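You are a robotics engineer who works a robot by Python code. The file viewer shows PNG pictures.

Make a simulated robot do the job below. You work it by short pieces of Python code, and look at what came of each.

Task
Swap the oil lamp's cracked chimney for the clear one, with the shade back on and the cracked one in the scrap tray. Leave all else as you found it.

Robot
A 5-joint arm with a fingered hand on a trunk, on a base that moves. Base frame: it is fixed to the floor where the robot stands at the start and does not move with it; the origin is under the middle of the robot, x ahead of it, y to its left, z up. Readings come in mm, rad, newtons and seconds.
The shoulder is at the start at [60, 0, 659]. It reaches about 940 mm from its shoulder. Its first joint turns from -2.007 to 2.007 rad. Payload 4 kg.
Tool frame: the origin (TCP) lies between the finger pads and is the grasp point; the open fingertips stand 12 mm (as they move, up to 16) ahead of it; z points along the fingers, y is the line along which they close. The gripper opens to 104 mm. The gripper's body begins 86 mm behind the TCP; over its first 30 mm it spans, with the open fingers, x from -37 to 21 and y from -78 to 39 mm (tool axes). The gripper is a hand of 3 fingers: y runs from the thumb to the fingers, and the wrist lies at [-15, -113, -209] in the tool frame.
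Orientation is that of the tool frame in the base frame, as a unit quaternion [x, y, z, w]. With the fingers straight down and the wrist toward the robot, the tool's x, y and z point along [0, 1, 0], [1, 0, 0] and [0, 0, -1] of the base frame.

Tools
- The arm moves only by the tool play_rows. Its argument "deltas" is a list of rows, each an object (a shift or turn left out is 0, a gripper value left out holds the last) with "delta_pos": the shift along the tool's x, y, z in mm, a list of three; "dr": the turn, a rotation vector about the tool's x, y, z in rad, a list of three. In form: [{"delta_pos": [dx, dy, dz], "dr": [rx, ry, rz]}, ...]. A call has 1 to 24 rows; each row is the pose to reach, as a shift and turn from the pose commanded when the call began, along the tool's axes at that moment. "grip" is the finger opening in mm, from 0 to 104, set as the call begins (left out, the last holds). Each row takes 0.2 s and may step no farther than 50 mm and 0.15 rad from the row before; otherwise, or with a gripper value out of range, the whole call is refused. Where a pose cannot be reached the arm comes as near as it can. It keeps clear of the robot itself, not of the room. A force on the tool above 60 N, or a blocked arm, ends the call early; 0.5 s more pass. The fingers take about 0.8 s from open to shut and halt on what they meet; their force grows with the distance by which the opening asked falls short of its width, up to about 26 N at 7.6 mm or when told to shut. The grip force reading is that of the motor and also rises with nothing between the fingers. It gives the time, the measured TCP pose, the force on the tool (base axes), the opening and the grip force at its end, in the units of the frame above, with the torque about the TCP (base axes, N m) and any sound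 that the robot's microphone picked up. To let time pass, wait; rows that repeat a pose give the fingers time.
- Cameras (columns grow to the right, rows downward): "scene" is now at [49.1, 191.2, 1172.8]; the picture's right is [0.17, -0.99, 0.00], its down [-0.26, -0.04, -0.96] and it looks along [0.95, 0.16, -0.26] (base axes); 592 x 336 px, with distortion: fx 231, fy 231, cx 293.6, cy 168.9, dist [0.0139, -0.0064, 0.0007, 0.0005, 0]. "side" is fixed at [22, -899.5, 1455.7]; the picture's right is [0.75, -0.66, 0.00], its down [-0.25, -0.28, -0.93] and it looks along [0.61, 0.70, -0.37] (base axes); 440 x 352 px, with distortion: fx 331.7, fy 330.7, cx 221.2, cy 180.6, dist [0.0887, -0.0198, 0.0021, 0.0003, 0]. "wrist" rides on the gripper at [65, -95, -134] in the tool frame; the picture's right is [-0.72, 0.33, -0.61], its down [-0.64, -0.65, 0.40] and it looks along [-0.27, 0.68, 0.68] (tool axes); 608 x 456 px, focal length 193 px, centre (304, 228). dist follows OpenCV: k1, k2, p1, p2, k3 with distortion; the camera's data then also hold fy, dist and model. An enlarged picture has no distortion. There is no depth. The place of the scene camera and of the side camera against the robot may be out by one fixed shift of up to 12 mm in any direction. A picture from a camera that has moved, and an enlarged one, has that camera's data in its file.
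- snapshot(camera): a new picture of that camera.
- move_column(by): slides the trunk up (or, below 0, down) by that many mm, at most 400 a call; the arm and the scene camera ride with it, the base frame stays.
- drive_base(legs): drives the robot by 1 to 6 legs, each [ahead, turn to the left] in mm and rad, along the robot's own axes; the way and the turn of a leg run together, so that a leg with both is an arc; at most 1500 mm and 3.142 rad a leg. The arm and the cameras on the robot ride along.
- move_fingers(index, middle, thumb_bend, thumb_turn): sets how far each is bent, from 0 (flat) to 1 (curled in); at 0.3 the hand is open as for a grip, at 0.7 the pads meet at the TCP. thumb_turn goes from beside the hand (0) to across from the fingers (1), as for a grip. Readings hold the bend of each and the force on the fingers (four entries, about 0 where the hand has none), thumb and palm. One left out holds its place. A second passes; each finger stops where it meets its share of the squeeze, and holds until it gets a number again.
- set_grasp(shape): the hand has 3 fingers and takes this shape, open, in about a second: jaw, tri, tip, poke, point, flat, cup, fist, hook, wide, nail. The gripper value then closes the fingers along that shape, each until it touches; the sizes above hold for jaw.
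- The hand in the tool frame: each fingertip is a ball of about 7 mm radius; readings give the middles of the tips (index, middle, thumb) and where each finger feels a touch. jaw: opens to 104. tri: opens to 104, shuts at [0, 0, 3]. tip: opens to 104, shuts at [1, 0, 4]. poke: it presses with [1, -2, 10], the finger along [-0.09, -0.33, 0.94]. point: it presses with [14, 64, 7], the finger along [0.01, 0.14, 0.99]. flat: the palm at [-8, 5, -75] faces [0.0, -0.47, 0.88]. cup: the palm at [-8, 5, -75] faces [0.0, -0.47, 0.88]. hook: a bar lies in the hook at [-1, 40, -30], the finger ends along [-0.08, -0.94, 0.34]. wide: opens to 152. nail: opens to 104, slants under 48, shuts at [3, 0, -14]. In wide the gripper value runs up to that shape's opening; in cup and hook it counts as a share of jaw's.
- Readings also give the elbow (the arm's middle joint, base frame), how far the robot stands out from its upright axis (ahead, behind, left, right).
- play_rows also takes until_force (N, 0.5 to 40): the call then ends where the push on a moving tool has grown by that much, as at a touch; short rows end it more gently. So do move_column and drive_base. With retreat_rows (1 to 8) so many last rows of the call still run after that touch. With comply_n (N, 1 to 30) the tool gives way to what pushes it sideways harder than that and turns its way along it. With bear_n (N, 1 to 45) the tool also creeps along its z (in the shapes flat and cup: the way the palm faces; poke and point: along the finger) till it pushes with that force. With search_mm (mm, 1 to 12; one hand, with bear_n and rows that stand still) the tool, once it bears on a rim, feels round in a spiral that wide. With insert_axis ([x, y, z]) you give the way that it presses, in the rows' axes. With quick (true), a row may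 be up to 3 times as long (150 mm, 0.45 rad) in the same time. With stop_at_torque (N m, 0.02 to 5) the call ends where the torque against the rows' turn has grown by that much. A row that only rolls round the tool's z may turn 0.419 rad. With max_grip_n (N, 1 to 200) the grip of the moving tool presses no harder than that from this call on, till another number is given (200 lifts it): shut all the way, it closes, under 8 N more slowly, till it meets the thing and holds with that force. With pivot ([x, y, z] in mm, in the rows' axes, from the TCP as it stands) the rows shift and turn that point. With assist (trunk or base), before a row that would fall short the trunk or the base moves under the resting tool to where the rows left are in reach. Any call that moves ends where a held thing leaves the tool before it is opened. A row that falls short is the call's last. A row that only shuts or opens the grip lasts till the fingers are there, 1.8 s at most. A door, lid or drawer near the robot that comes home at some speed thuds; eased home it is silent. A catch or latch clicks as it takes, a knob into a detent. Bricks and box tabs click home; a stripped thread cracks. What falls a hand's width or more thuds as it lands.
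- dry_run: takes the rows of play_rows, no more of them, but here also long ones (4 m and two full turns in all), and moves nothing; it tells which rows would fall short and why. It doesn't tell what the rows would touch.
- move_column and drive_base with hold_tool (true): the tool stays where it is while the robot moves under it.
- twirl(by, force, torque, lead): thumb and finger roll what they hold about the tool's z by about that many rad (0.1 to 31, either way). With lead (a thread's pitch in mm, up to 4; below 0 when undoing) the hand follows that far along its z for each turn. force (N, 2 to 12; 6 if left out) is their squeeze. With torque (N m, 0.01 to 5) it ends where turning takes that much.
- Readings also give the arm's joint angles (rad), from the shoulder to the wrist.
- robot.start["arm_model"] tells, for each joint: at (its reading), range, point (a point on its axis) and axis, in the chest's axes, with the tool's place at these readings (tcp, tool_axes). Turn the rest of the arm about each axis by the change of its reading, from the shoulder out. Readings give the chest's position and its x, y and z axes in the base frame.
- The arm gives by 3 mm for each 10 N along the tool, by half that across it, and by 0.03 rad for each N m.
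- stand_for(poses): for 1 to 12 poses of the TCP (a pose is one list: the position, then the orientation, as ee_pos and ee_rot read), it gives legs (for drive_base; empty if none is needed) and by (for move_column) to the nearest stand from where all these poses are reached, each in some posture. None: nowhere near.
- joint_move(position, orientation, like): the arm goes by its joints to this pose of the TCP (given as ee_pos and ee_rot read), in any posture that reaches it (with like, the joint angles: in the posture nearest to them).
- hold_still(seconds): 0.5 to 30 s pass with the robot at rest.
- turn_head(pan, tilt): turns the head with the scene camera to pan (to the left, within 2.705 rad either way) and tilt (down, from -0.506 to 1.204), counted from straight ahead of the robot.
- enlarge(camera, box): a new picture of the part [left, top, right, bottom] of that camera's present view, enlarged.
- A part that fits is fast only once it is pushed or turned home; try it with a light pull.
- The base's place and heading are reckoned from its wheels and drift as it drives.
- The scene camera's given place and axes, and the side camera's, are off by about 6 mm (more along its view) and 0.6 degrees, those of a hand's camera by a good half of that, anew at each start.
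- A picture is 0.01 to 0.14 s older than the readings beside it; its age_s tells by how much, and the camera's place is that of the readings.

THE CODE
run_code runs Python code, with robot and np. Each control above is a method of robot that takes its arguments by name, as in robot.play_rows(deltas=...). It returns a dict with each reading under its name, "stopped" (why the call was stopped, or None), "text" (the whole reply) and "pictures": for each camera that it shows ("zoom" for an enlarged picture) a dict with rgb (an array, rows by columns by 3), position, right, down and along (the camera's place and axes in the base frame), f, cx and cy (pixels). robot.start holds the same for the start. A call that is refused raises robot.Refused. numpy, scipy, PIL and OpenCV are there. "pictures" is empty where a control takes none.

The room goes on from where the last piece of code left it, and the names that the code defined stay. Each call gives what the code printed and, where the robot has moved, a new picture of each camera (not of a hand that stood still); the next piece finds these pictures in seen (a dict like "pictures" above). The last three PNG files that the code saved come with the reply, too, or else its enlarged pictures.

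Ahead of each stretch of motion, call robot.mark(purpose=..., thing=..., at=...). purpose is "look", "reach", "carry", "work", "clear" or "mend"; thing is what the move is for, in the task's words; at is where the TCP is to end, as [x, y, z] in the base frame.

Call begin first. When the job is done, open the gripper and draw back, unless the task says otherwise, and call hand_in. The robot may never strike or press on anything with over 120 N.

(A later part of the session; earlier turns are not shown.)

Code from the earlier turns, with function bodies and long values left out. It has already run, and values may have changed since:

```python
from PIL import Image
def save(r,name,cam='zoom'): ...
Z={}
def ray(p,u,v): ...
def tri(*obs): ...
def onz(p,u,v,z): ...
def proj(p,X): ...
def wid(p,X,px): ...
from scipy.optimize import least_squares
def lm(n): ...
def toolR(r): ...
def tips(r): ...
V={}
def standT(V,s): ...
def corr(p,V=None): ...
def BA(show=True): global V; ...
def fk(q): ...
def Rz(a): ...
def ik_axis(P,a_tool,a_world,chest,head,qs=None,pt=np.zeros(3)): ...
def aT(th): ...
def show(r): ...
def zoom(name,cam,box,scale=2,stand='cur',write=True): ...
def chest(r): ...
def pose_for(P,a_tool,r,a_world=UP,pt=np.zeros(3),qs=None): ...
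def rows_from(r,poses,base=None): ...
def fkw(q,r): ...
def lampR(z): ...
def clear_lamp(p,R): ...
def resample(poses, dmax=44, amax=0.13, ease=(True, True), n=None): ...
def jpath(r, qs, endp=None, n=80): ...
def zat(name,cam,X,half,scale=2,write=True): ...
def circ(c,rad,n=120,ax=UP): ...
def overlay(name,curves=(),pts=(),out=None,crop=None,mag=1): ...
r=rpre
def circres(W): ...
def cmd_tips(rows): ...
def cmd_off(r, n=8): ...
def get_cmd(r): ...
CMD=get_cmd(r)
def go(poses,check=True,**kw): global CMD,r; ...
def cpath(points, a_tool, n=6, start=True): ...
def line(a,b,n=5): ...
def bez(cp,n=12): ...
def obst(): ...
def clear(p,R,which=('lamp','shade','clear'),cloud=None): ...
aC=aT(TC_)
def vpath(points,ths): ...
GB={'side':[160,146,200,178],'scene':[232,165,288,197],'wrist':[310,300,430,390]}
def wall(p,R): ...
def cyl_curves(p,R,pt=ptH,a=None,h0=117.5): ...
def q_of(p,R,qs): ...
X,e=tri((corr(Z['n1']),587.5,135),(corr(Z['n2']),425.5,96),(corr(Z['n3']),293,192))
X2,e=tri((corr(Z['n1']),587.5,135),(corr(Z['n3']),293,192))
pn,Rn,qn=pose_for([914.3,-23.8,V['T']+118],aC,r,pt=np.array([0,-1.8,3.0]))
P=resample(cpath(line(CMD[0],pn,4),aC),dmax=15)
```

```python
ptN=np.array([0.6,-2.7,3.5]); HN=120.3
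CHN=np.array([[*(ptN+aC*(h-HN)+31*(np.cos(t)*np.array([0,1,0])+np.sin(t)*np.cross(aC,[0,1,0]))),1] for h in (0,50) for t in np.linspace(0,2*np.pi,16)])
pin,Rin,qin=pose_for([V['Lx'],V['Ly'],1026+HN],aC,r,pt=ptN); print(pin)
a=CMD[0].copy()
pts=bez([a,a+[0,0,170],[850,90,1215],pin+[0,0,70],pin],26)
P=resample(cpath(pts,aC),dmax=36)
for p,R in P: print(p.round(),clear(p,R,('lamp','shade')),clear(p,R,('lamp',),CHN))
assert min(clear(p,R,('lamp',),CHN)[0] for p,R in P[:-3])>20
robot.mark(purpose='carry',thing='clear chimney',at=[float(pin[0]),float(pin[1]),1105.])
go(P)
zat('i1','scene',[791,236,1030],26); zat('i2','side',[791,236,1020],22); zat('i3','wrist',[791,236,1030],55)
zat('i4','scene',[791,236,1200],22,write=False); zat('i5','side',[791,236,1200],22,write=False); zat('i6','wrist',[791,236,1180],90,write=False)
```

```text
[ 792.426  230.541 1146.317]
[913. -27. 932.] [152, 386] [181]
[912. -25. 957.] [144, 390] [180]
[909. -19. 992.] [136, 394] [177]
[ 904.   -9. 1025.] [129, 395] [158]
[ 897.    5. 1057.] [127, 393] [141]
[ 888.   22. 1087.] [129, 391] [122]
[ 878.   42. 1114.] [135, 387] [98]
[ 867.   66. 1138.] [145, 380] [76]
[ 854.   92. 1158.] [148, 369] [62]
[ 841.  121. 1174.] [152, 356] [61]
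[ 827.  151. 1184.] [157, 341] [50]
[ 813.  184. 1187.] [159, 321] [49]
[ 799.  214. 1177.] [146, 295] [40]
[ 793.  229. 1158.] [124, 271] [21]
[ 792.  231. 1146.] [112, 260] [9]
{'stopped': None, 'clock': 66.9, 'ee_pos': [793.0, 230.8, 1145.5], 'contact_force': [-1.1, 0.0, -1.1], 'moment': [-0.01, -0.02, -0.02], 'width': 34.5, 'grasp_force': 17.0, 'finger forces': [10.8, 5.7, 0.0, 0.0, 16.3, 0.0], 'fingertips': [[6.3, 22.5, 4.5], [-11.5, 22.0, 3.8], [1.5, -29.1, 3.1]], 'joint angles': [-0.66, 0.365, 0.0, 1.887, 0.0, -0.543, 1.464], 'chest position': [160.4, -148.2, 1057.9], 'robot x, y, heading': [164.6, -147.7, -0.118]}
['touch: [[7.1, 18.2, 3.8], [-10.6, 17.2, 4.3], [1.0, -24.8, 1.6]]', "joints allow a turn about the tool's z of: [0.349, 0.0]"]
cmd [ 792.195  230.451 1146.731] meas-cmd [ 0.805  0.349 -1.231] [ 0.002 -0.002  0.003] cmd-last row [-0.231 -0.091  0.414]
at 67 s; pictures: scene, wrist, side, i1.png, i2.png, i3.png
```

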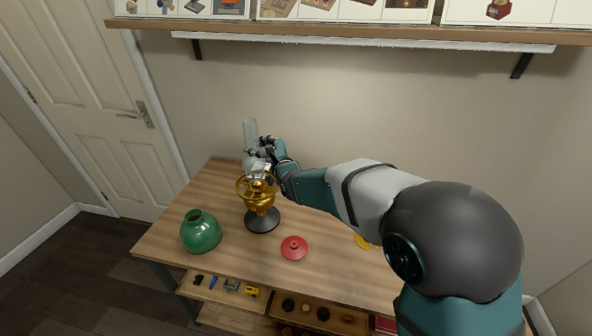

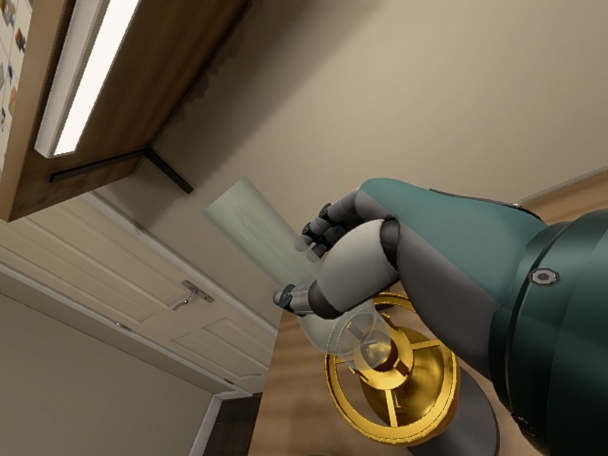

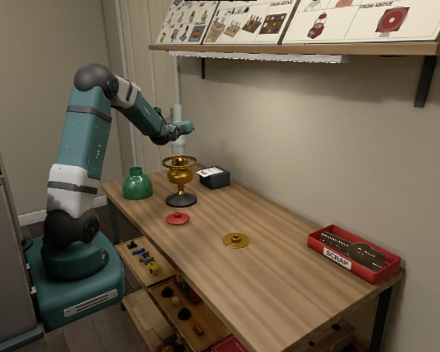

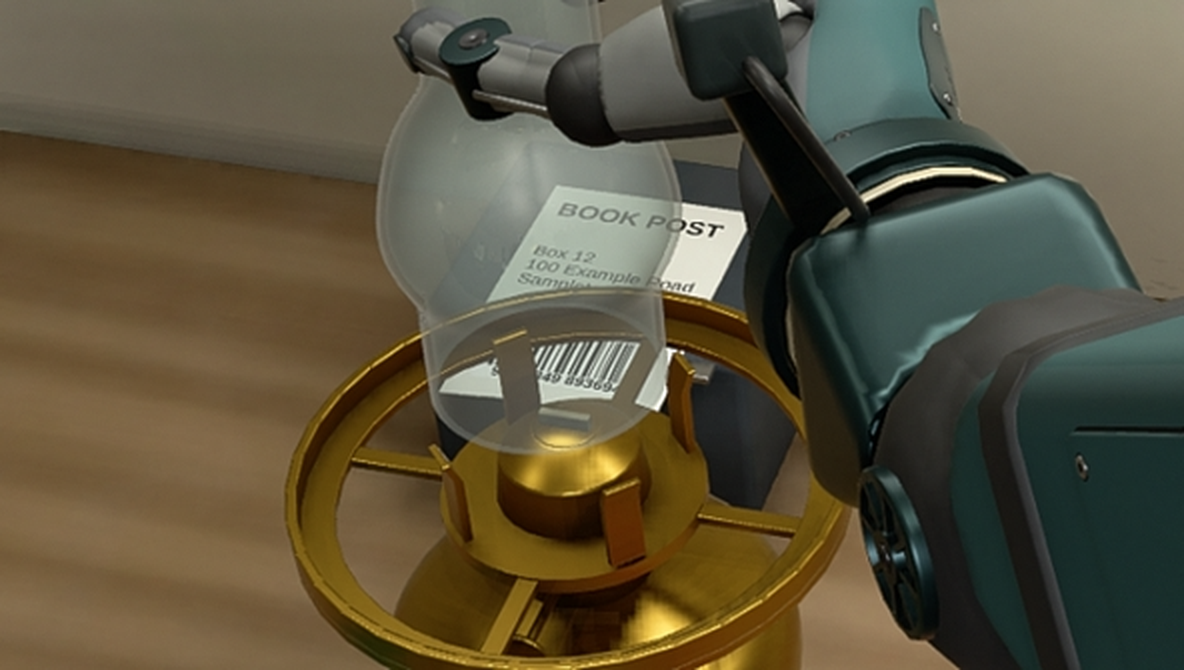

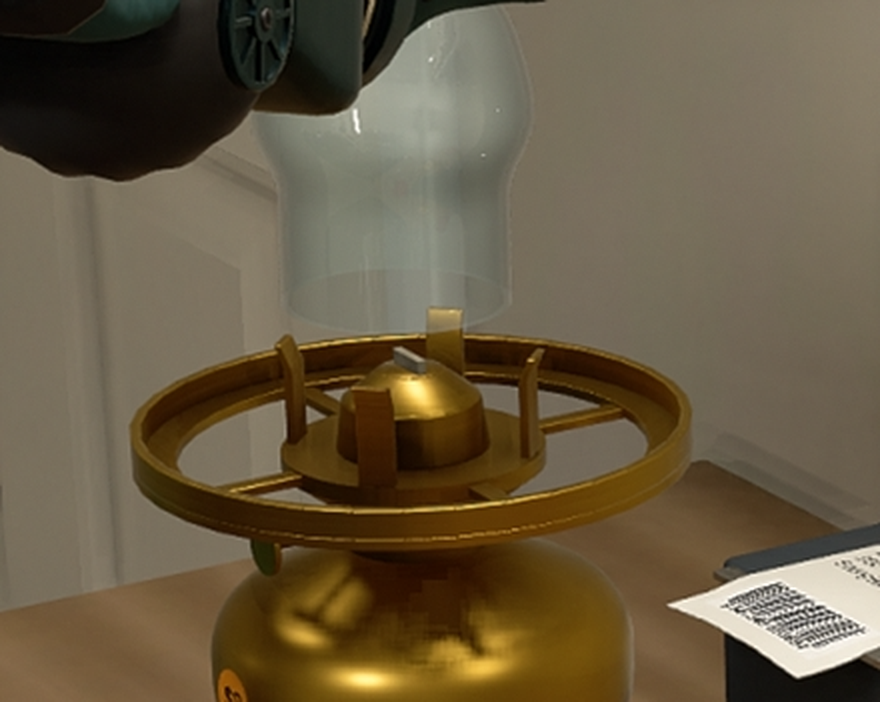

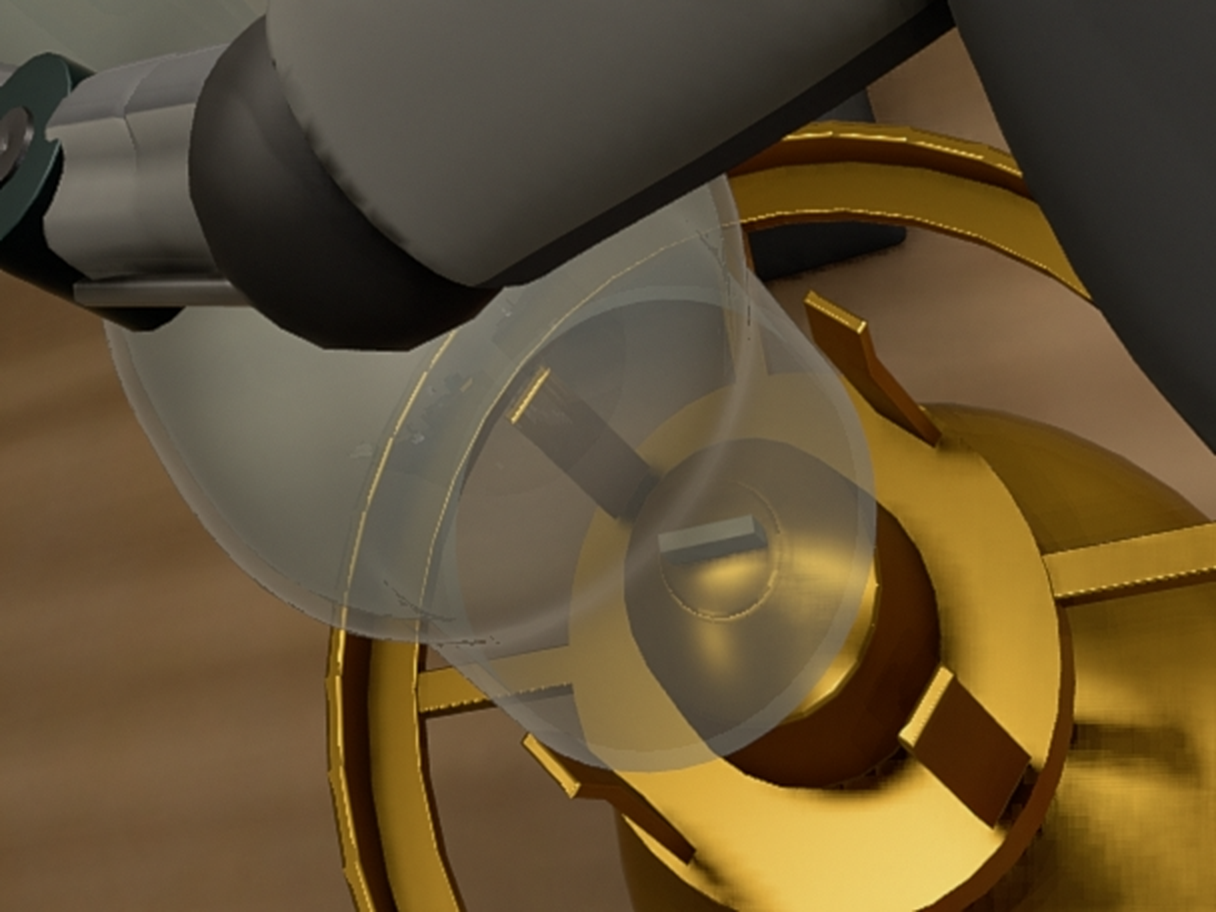

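```python
C1,C2,C3=[corr(Z[k]) for k in ('i1','i2','i3')]
print('wick',tri((C1,564,414),(C2,410,356),(C3,707,533)),tri((C1,564,414),(C2,410,356)))
print('foot',tri((C1,547,374),(C2,398,300),(C3,658,529)),tri((C1,547,374),(C2,398,300)))
for nm,o in [('near',[(621,485),(374,391),(922,705)]),('far',[(510,335),(444,309),(528,394)]),('left',[(440,456),(286,341),(550,765)]),('right',[(685,364),(536,353),(836,312)])]:
    print(nm,tri(*[(c,)+uv for c,uv in zip((C1,C2,C3),o)]))
for k in ('i4','i5','i6'):
    im=Image.fromarray(Z[k]['rgb']); im.resize((im.width*2,im.height*2),Image.LANCZOS).save(k+'.png')
```

```text
wick (array([ 791.2,  234.4, 1011.2]), [0.5, 0.1, 0.5]) (array([ 791.7,  235. , 1010.9]), [0.1, 0.1])
foot (array([ 786.9,  235.3, 1027.4]), [1.9, 1.5, 2.3]) (array([ 790.1,  237.5, 1026.3]), [0.1, 0.1])
near (array([ 764.5,  212.9, 1012.4]), [0.4, 0.3, 0.4])
far (array([ 818.,  256., 1014.]), [0.4, 0.3, 0.4])
left (array([ 769.3,  261.9, 1013.2]), [0.3, 0.4, 0.4])
right (array([ 812.4,  206.2, 1014.1]), [0.4, 0.4, 0.2])
at 67 s; pictures: i4.png, i5.png, i6.png
```

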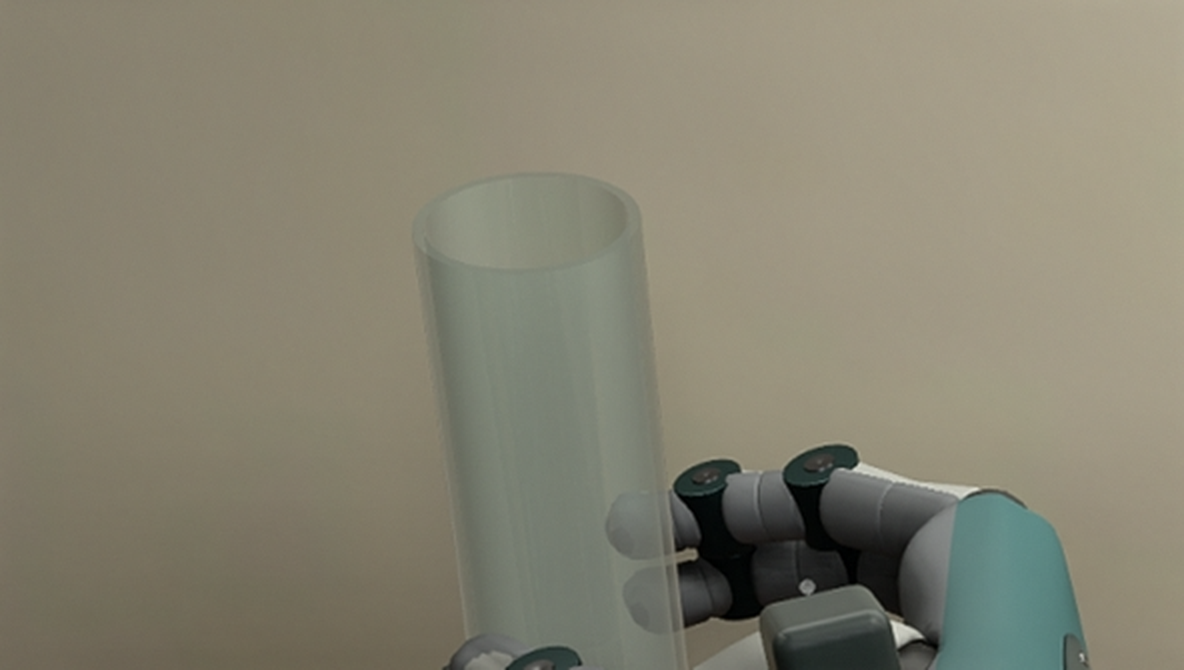

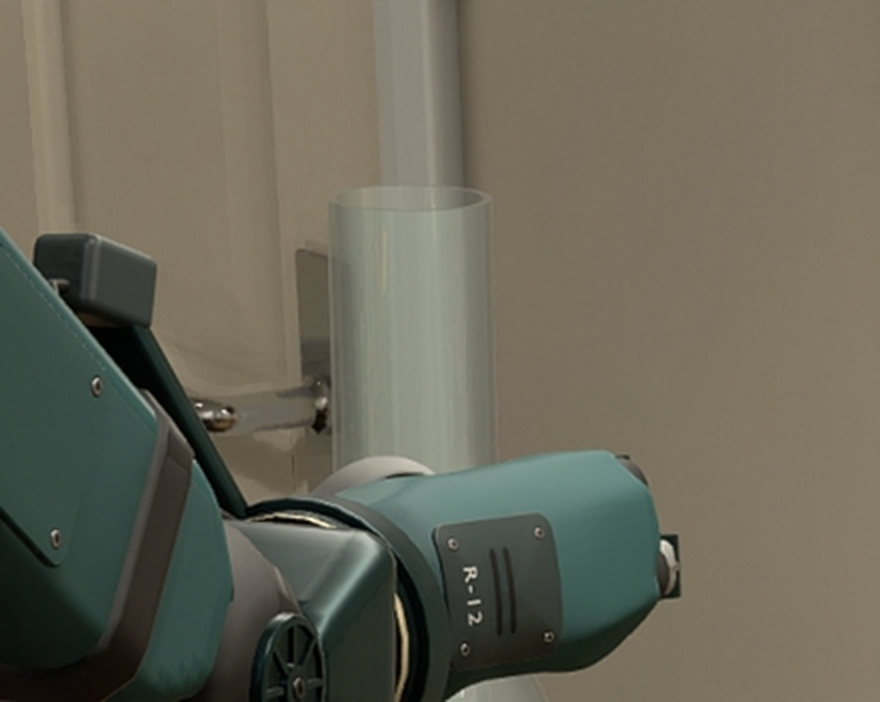

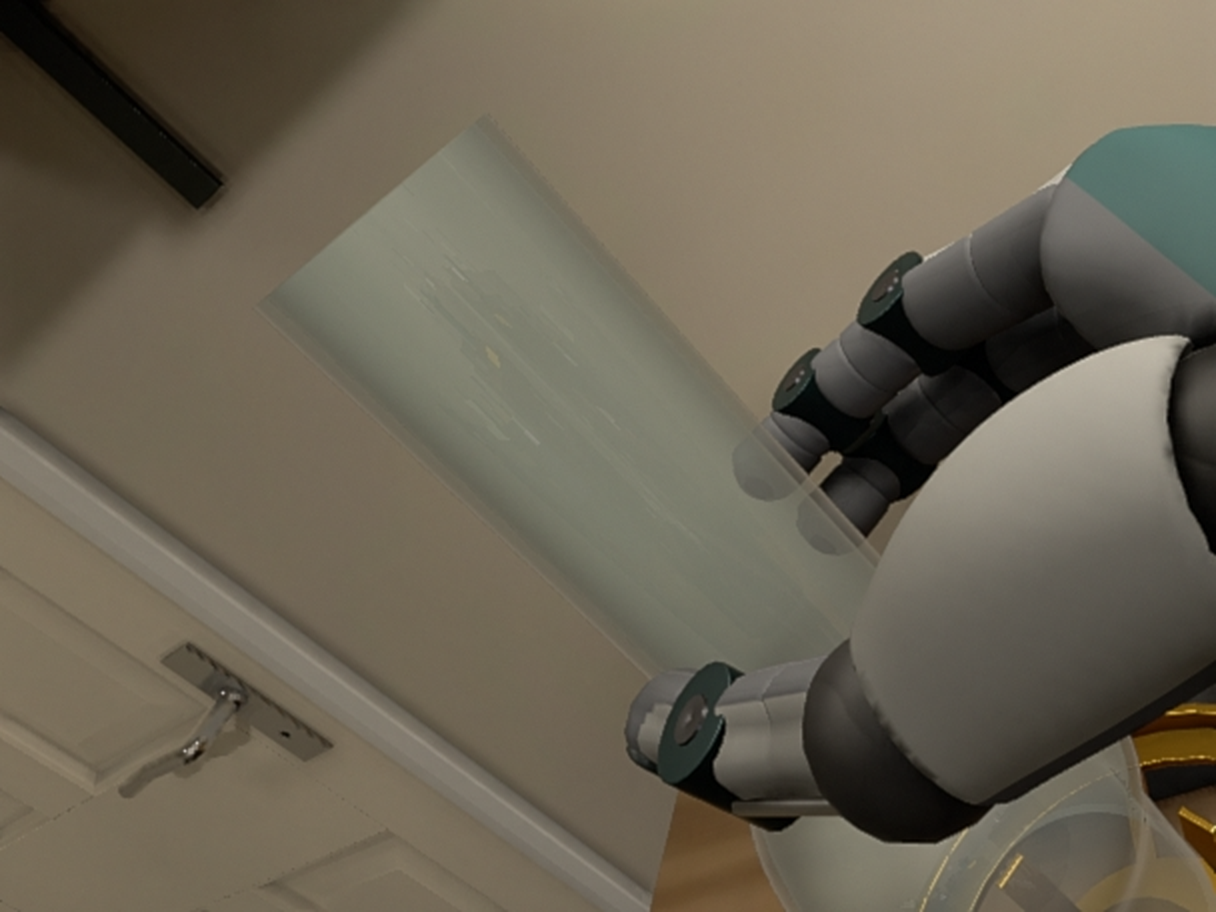

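```python
def fitcirc(obs,c0,r0,fixr=False):
    def f(x):
        out=[]
        for k,pts in obs:
            E=proj(corr(Z[k]),circ(x[:3],x[3],n=1500)); 
            for uv in pts:
                i=np.argmin(np.linalg.norm(E-uv,axis=1)); j=i+1 if i<len(E)-1 else i-1; t=E[j]-E[i]; t=t/np.linalg.norm(t)*(1 if j>i else -1); e=uv-E[i]; out.append(e[0]*t[1]-e[1]*t[0])
        return np.r_[out,(x[3]-r0)*(100 if fixr else 0.5)]
    s=least_squares(f,[*c0,r0],diff_step=1e-5,loss='soft_l1',f_scale=2); return s.x,s.fun.round(1)
foot,e=fitcirc([('i1',[(428,385),(666,365),(548,453),(450,428),(640,416)]),('i2',[(286,301),(511,298),(398,331),(398,270)]),('i3',[(876,525),(645,771),(670,286),(790,715),(555,748),(850,410),(560,318)])],[789,236,1026],30.3); print(foot,e)
top,e=tri((corr(Z['i4']),527.5,222),(corr(Z['i5']),410,199),(corr(Z['i6']),372,210)); print(top,e)
overlay('i3',[circ(foot[:3],foot[3],240)],crop=(400,250,950,820),mag=2); overlay('i1',[circ(foot[:3],foot[3],240)],crop=(380,250,750,600),mag=2)
```

```text
[ 788.553  235.947 1026.556   30.533] [-5.2  2.4  2.8 -0.4  4.2  2.7 -0.8  5.1  1.2 -4.4  1.1  1.1 -3.   0.4  0.7 -1.2  0.1]
[ 792.8  233.7 1231. ] [0.2, 0.3, 0.3]
at 67 s; pictures: i3_o.png, i1_o.png
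```

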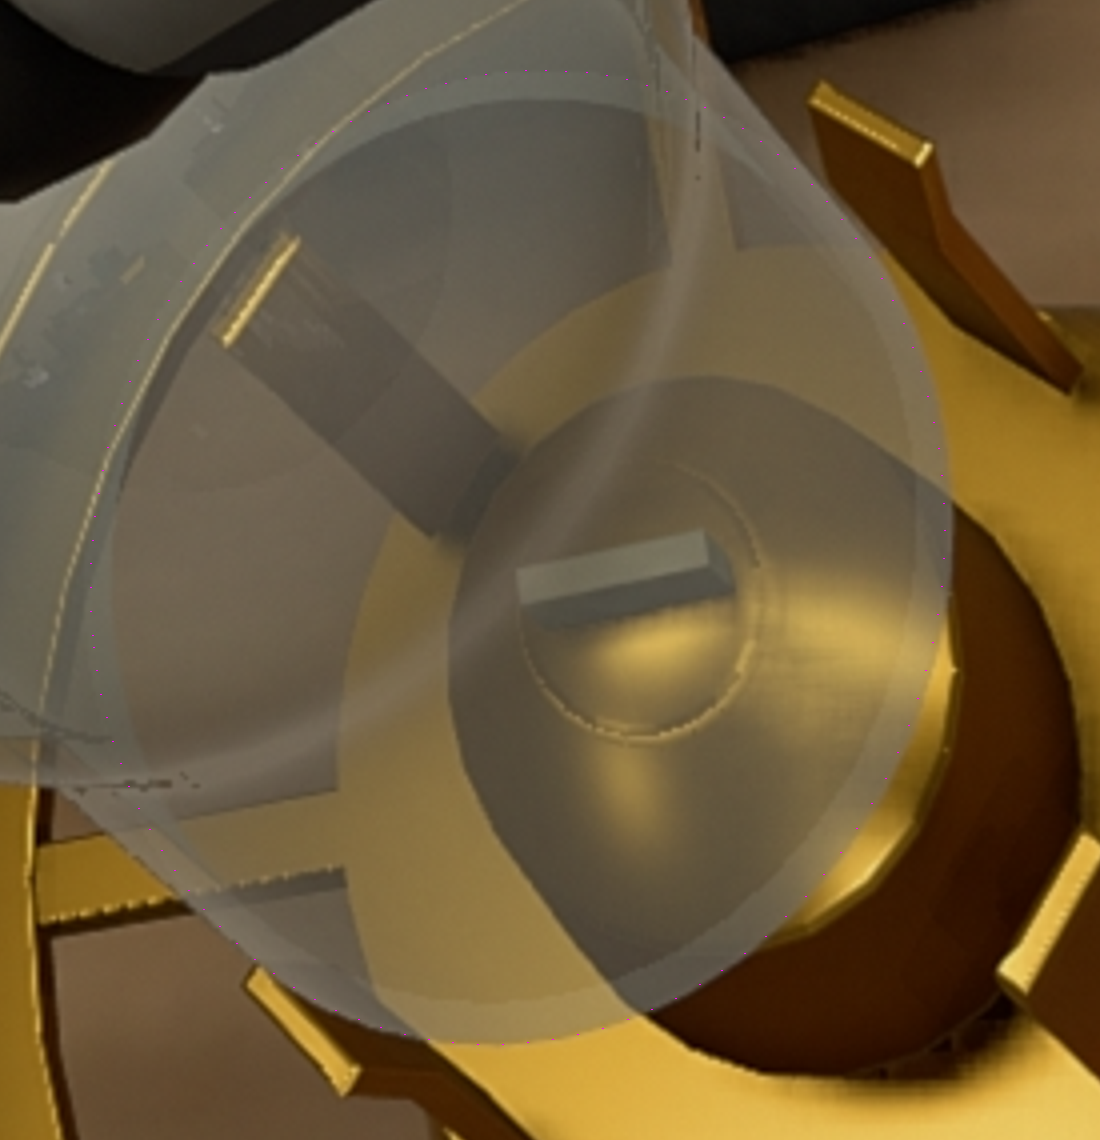

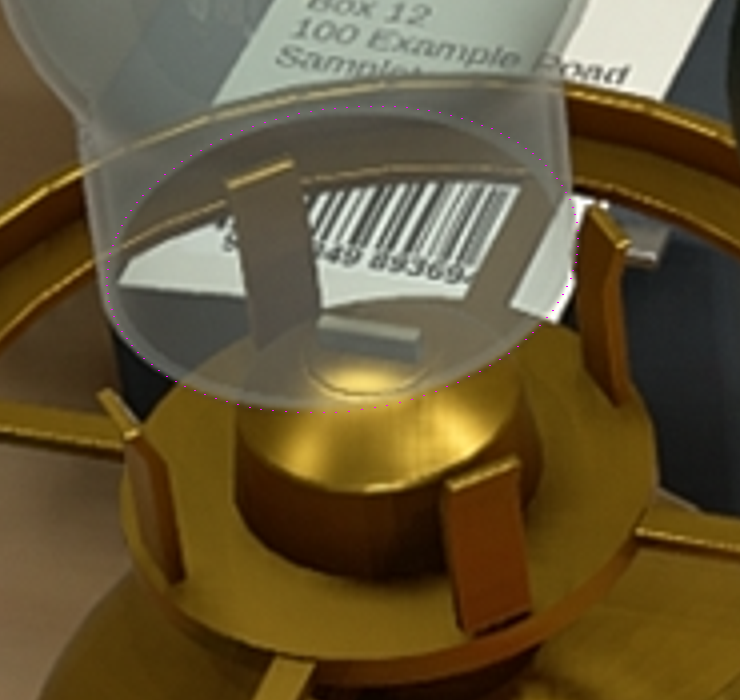

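```python
Rm=toolR(r); pm=np.array(r['ee_pos']); ax=(top-foot[:3]); ax/=np.linalg.norm(ax)
aN=Rm.T@ax; ptF=Rm.T@(foot[:3]-pm); print(aN,aC,ptF)
G=np.array([791.1,234.3])
def foot_pose(z,dxy=(0,0)): return pose_for([G[0]+dxy[0],G[1]+dxy[1],z],aN,r,pt=ptF)[:2]
P=resample([CMD,foot_pose(1017)],dmax=5)
go(P)
print('foot now',np.array(r['ee_pos'])+toolR(r)@ptF,'axis',toolR(r)@aN)
zat('j1','scene',[791,236,1020],22); zat('j2','side',[791,236,1020],22); zat('j3','wrist',[791,236,1020],45)
```

```text
[ 0.984  0.024 -0.174] [ 0.985  0.    -0.174] [-116.639   -6.143   23.484]
{'stopped': None, 'clock': 68.2, 'ee_pos': [794.2, 232.5, 1134.5], 'contact_force': [0.7, 0.1, -0.2], 'moment': [-0.02, 0.03, 0.02], 'width': 34.5, 'grasp_force': 16.7, 'finger forces': [10.9, 6.7, 0.0, 0.0, 17.6, 0.0], 'fingertips': [[6.3, 22.5, 4.5], [-11.5, 22.0, 3.8], [1.4, -29.1, 2.9]], 'joint angles': [-0.658, 0.387, 0.0, 1.894, 0.0, -0.585, 1.449], 'chest position': [160.5, -148.2, 1057.9], 'robot x, y, heading': [164.6, -147.7, -0.118]}
['touch: [[5.9, 18.5, 4.1], [-11.0, 17.9, 4.6], [0.6, -25.1, 2.0]]', "joints allow a turn about the tool's z of: [0.349, 0.0]"]
cmd [ 793.139  230.441 1135.668] meas-cmd [ 1.061  2.059 -1.168] [0.001 0.003 0.002] cmd-last row [ 0.069 -0.017 -0.389]
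foot now [ 791.819  236.398 1015.449] axis [ 0.003 -0.     1.   ]
at 68 s; pictures: scene, wrist, side, j1.png, j2.png, j3.png
```

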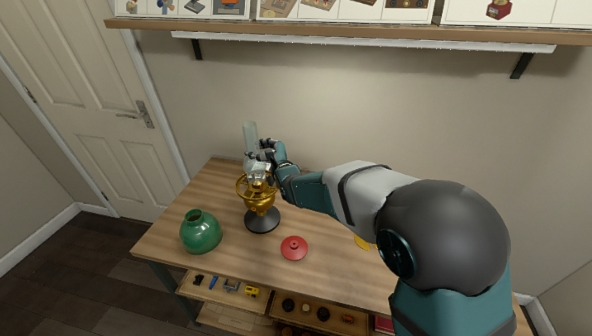

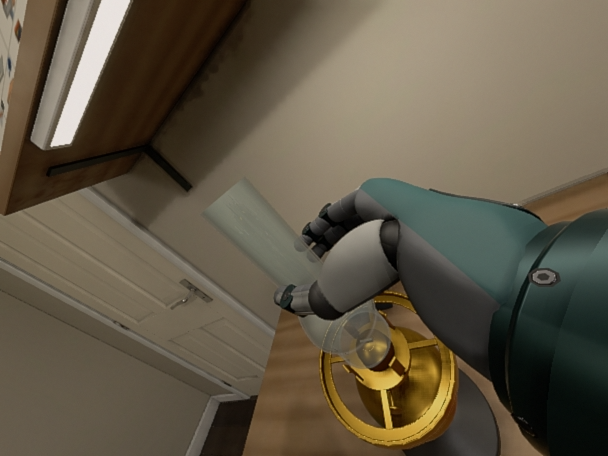

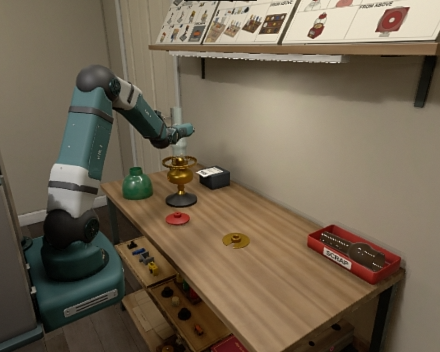

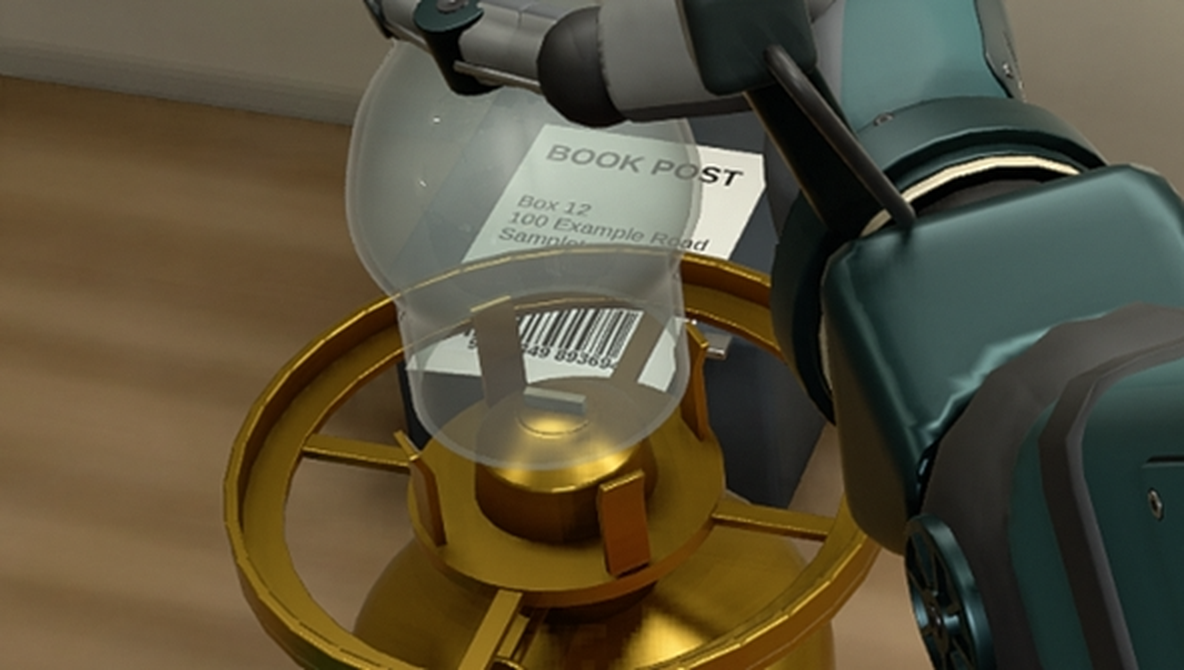

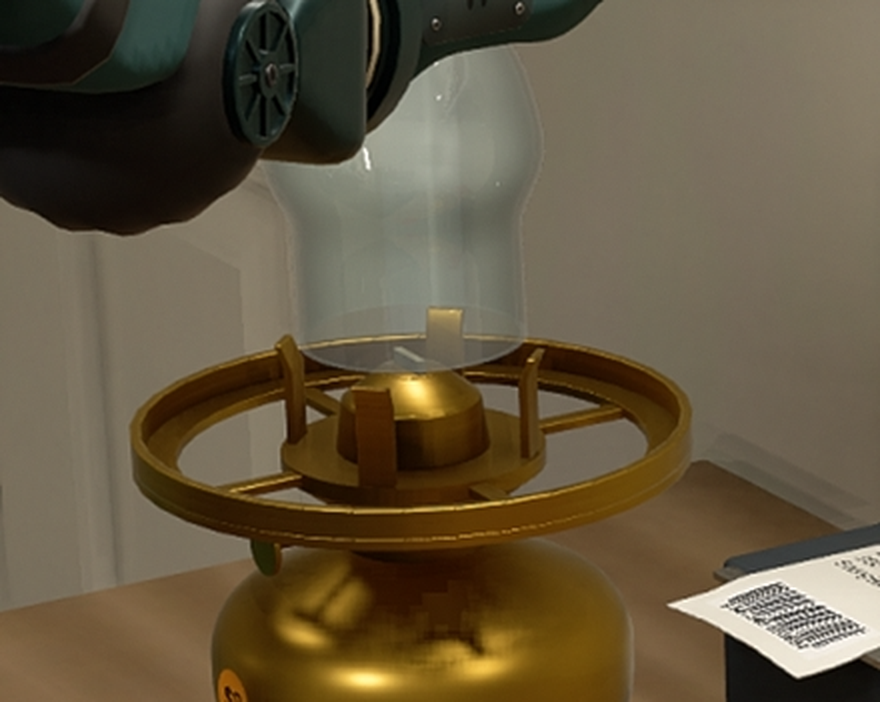

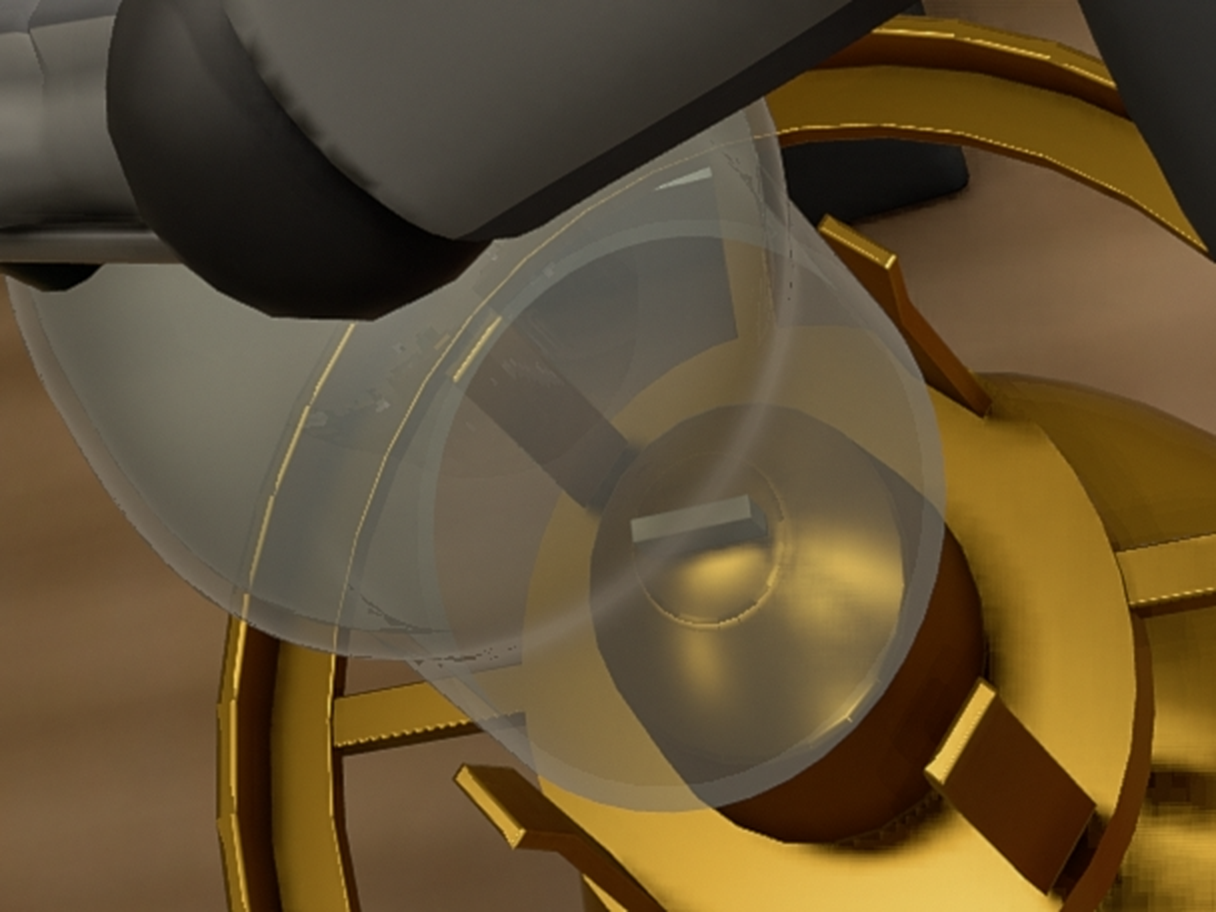

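```python
C1,C2,C3=[corr(Z[k]) for k in ('j1','j2','j3')]
f2,e=fitcirc([('j1',[(411,396),(692,362),(545,471),(555,287)]),('j2',[(301,340),(526,337),(412,373),(412,305)]),('j3',[(946,490),(665,811),(700,221),(418,530),(850,725),(540,780),(880,312)])],[792,236,1015],30.4); print(f2,e)
print('wick',tri((C1,555,398),(C2,410,356),(C3,691,518)))
```

```text
[ 791.89   234.51  1015.699   30.613] [-5.1 -0.3  0.5 -3.8  3.4 -0.8  1.2 -0.4 -4.   0.6  0.6  2.3  1.  -2.   1.4  0.1]
wick (array([ 790.5,  234. , 1011.1]), [0.5, 0.4, 0.5])
at 68 s; pictures: none, as the robot has not moved
```

```python
dxy=(-0.7,-0.6)
P=resample([CMD,foot_pose(1013,dxy),foot_pose(1000,dxy),foot_pose(981,dxy)],dmax=2.8,ease=(True,False))
go(P,until_force=3.5)
print('foot now',np.array(r['ee_pos'])+toolR(r)@ptF,'axis',toolR(r)@aN)
for cam,b in GB.items(): zoom('new_'+cam,cam,b)
```

```text
{'stopped': "stopped in row 14: the force on the tool changed by as much as was asked; the commanded pose now lies on the row's line, as far along as the tool got", 'clock': 71.6, 'ee_pos': [793.4, 229.7, 1105.1], 'contact_force': [-0.4, 0.3, 0.8], 'moment': [0.0, 0.03, 0.0], 'width': 34.1, 'grasp_force': 17.4, 'finger forces': [10.6, 6.0, 0.0, 0.0, 17.0, 0.0], 'fingertips': [[6.3, 22.5, 4.5], [-11.5, 22.0, 3.8], [1.4, -29.1, 2.9]], 'joint angles': [-0.656, 0.44, 0.0, 1.916, 0.0, -0.66, 1.449], 'chest position': [160.2, -148.3, 1057.8], 'robot x, y, heading': [164.6, -147.7, -0.118]}
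['touch: [[6.9, 17.9, 3.6], [-11.3, 17.0, 3.8], [0.7, -25.1, 1.9]]', "joints allow a turn about the tool's z of: [0.349, 0.0]", "stopped in row 14: the force on the tool changed by as much as was asked; the commanded pose now lies on the row's line, as far along as the tool got"]
cmd [ 792.472  229.983 1105.167] meas-cmd [ 0.928 -0.283 -0.067] [0.001 0.002 0.001] cmd-last row [0.102 0.126 5.11 ]
foot now [791.172 233.704 986.05 ] axis [ 0.002 -0.001  1.   ]
at 72 s; pictures: scene, wrist, side, new_side.png, new_scene.png, new_wrist.png
```

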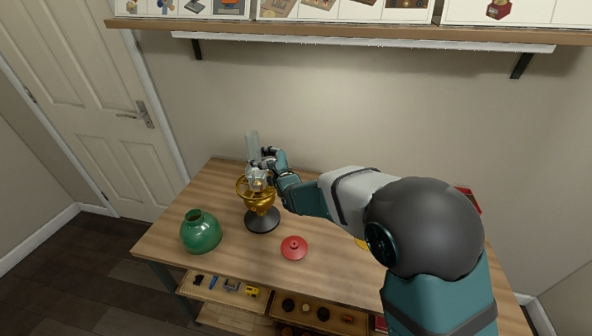

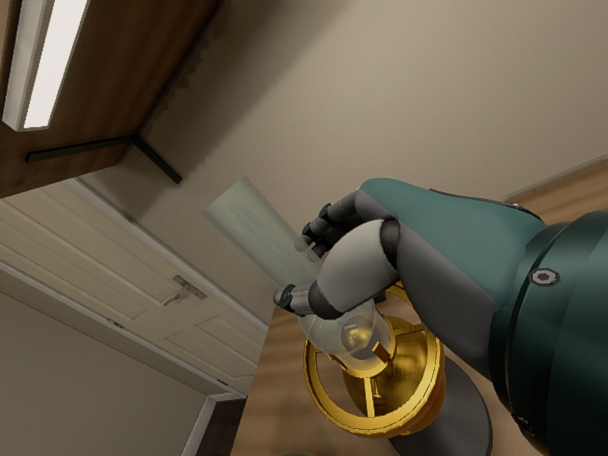

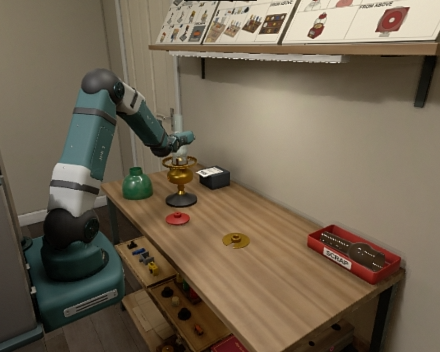

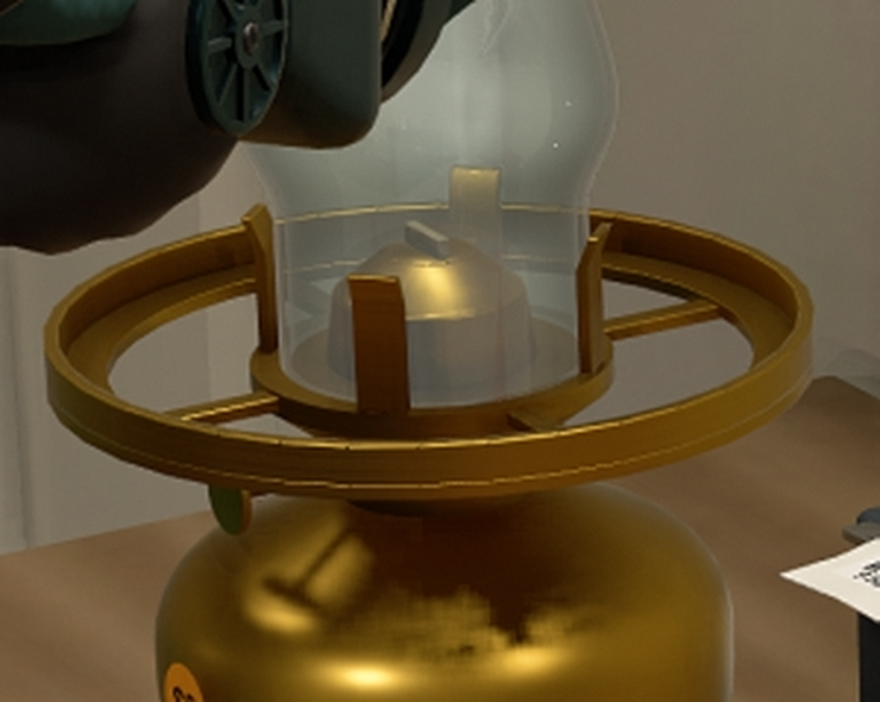

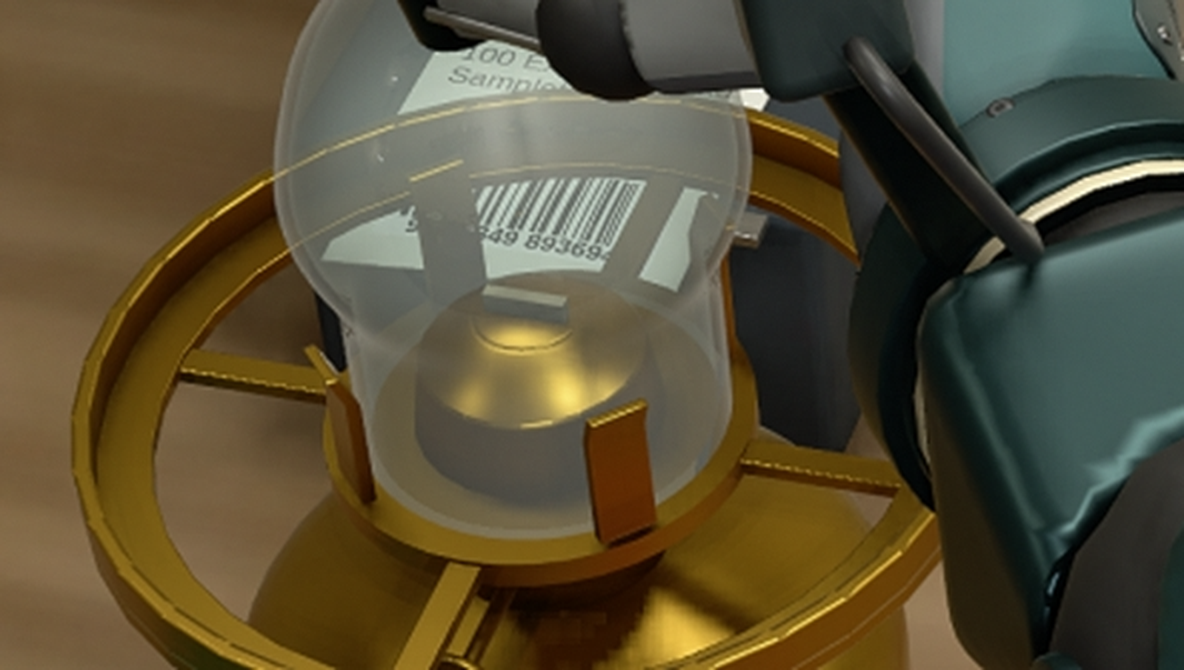

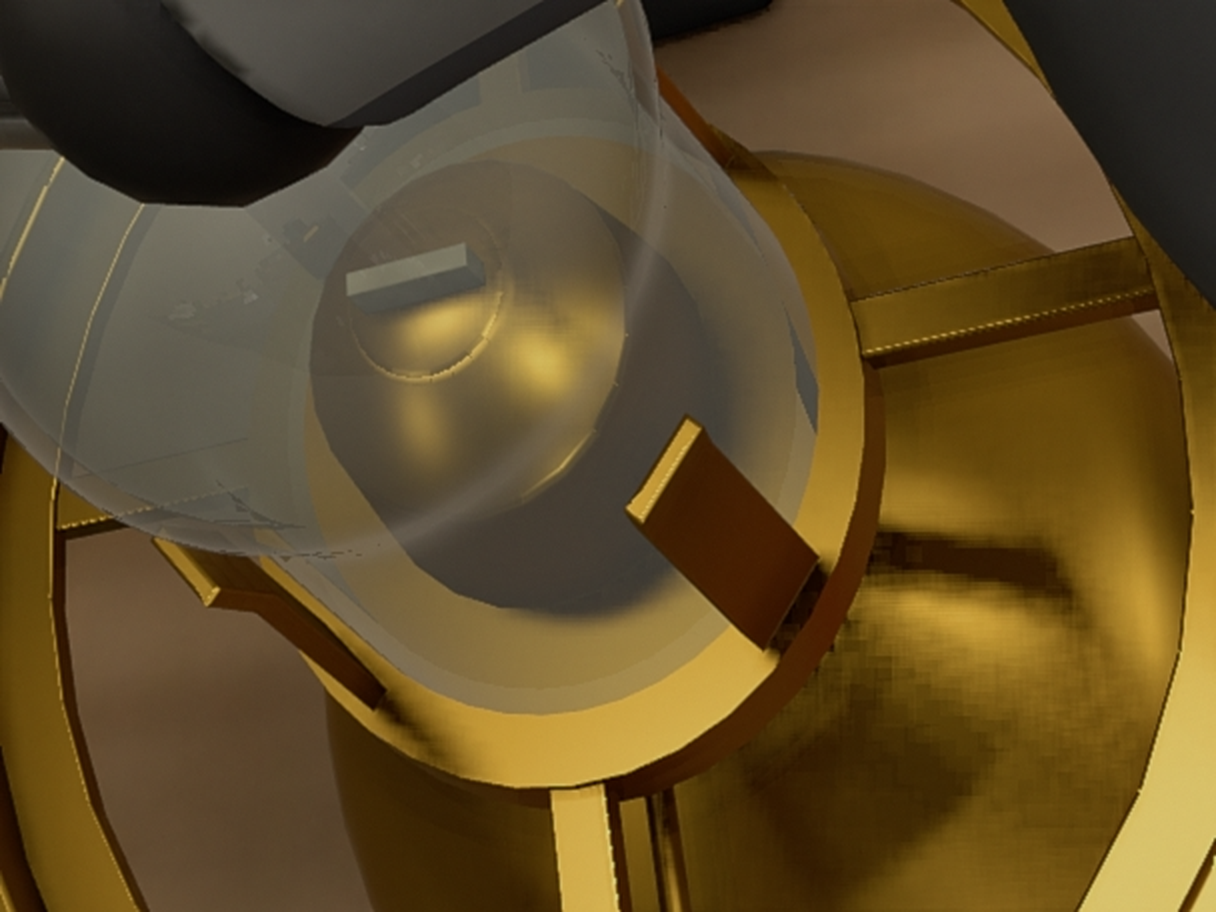

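```python
robot.mark(purpose='work',thing='clear chimney',at=[float(x) for x in CMD[0]+[0,0,-1]])
a,Ra=CMD
go([(a+[0,0,-d],Ra) for d in (0.7,1.4,2.1,2.8)],until_force=5)
print('foot now',np.array(r['ee_pos'])+toolR(r)@ptF)
zoom('new2_scene','scene',GB['scene'])
```

```text
{'stopped': None, 'clock': 72.6, 'ee_pos': [793.6, 230.5, 1105.0], 'contact_force': [0.3, 0.9, 3.9], 'moment': [0.01, 0.07, 0.03], 'width': 34.1, 'grasp_force': 17.2, 'finger forces': [10.5, 6.2, 0.0, 0.0, 16.9, 0.0], 'fingertips': [[6.3, 22.5, 4.5], [-11.5, 22.0, 3.8], [1.4, -29.1, 2.9]], 'joint angles': [-0.656, 0.443, 0.0, 1.916, 0.0, -0.663, 1.45], 'chest position': [160.1, -148.9, 1057.3], 'robot x, y, heading': [164.6, -147.7, -0.118]}
['touch: [[6.6, 18.5, 4.5], [-10.7, 17.5, 3.6], [0.7, -25.2, 2.4]]', "joints allow a turn about the tool's z of: [0.349, 0.0]"]
cmd [ 792.347  229.983 1102.418] meas-cmd [1.253 0.517 2.582] [ 0.003  0.002 -0.001] cmd-last row [-0.125 -0.     0.05 ]
foot now [791.445 234.74  985.957]
at 73 s; pictures: scene, wrist, side, new2_scene.png
```

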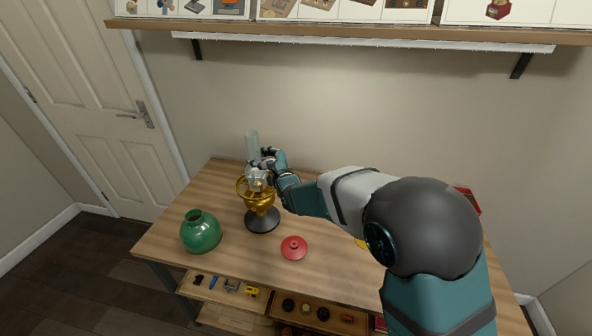

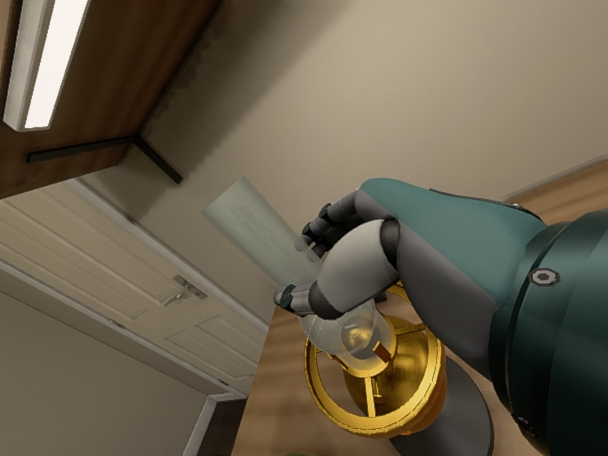

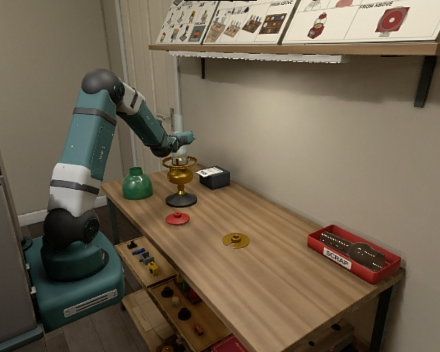

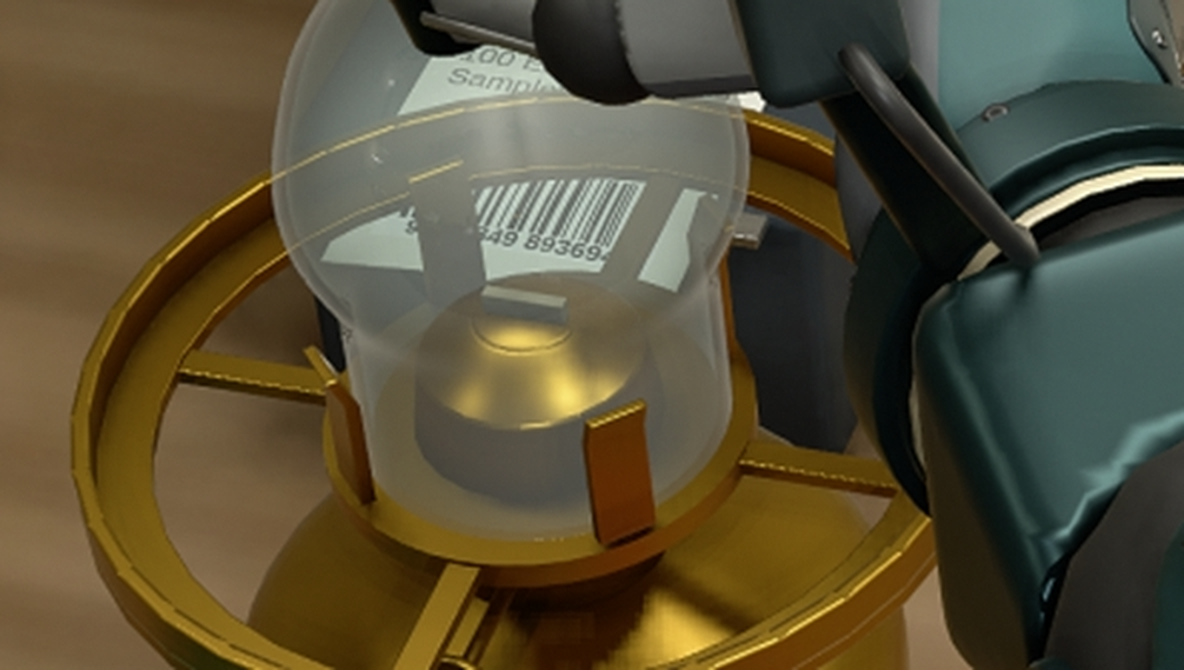

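```python
robot.mark(purpose='clear',thing='clear chimney',at=[float(x) for x in CMD[0]+[0,0,2]])
go([(CMD[0]+[0,0,2],CMD[1])],check=False,grip=82)
zat('m1','scene',[683,434,900],22); zat('m2','side',[683,434,900],22); zoom('m3','side',[158,108,198,140]); zoom('m4','scene',[224,122,280,154],write=False)
```

```text
{'stopped': None, 'clock': 73.3, 'ee_pos': [793.6, 230.8, 1104.1], 'contact_force': [0.4, -0.7, -0.1], 'moment': [0.0, 0.02, -0.02], 'width': 41.3, 'grasp_force': 0.1, 'finger forces': [0.1, 0.0, 0.0, 0.1, 0.0, 0.0], 'fingertips': [[5.3, 26.1, 3.7], [-10.7, 25.0, 4.1], [0.5, -33.6, 3.2]], 'joint angles': [-0.658, 0.44, 0.0, 1.92, 0.0, -0.661, 1.45], 'chest position': [160.4, -148.7, 1057.1], 'robot x, y, heading': [164.6, -147.7, -0.118]}
["joints allow a turn about the tool's z of: [0.349, 0.0]"]
cmd [ 799.61   227.198 1104.666] meas-cmd [-6.01   3.602 -0.566] [ 0.001  0.005 -0.   ] cmd-last row [ 7.264 -2.785  0.248]
at 74 s; pictures: scene, wrist, side, m1.png, m2.png, m3.png
```

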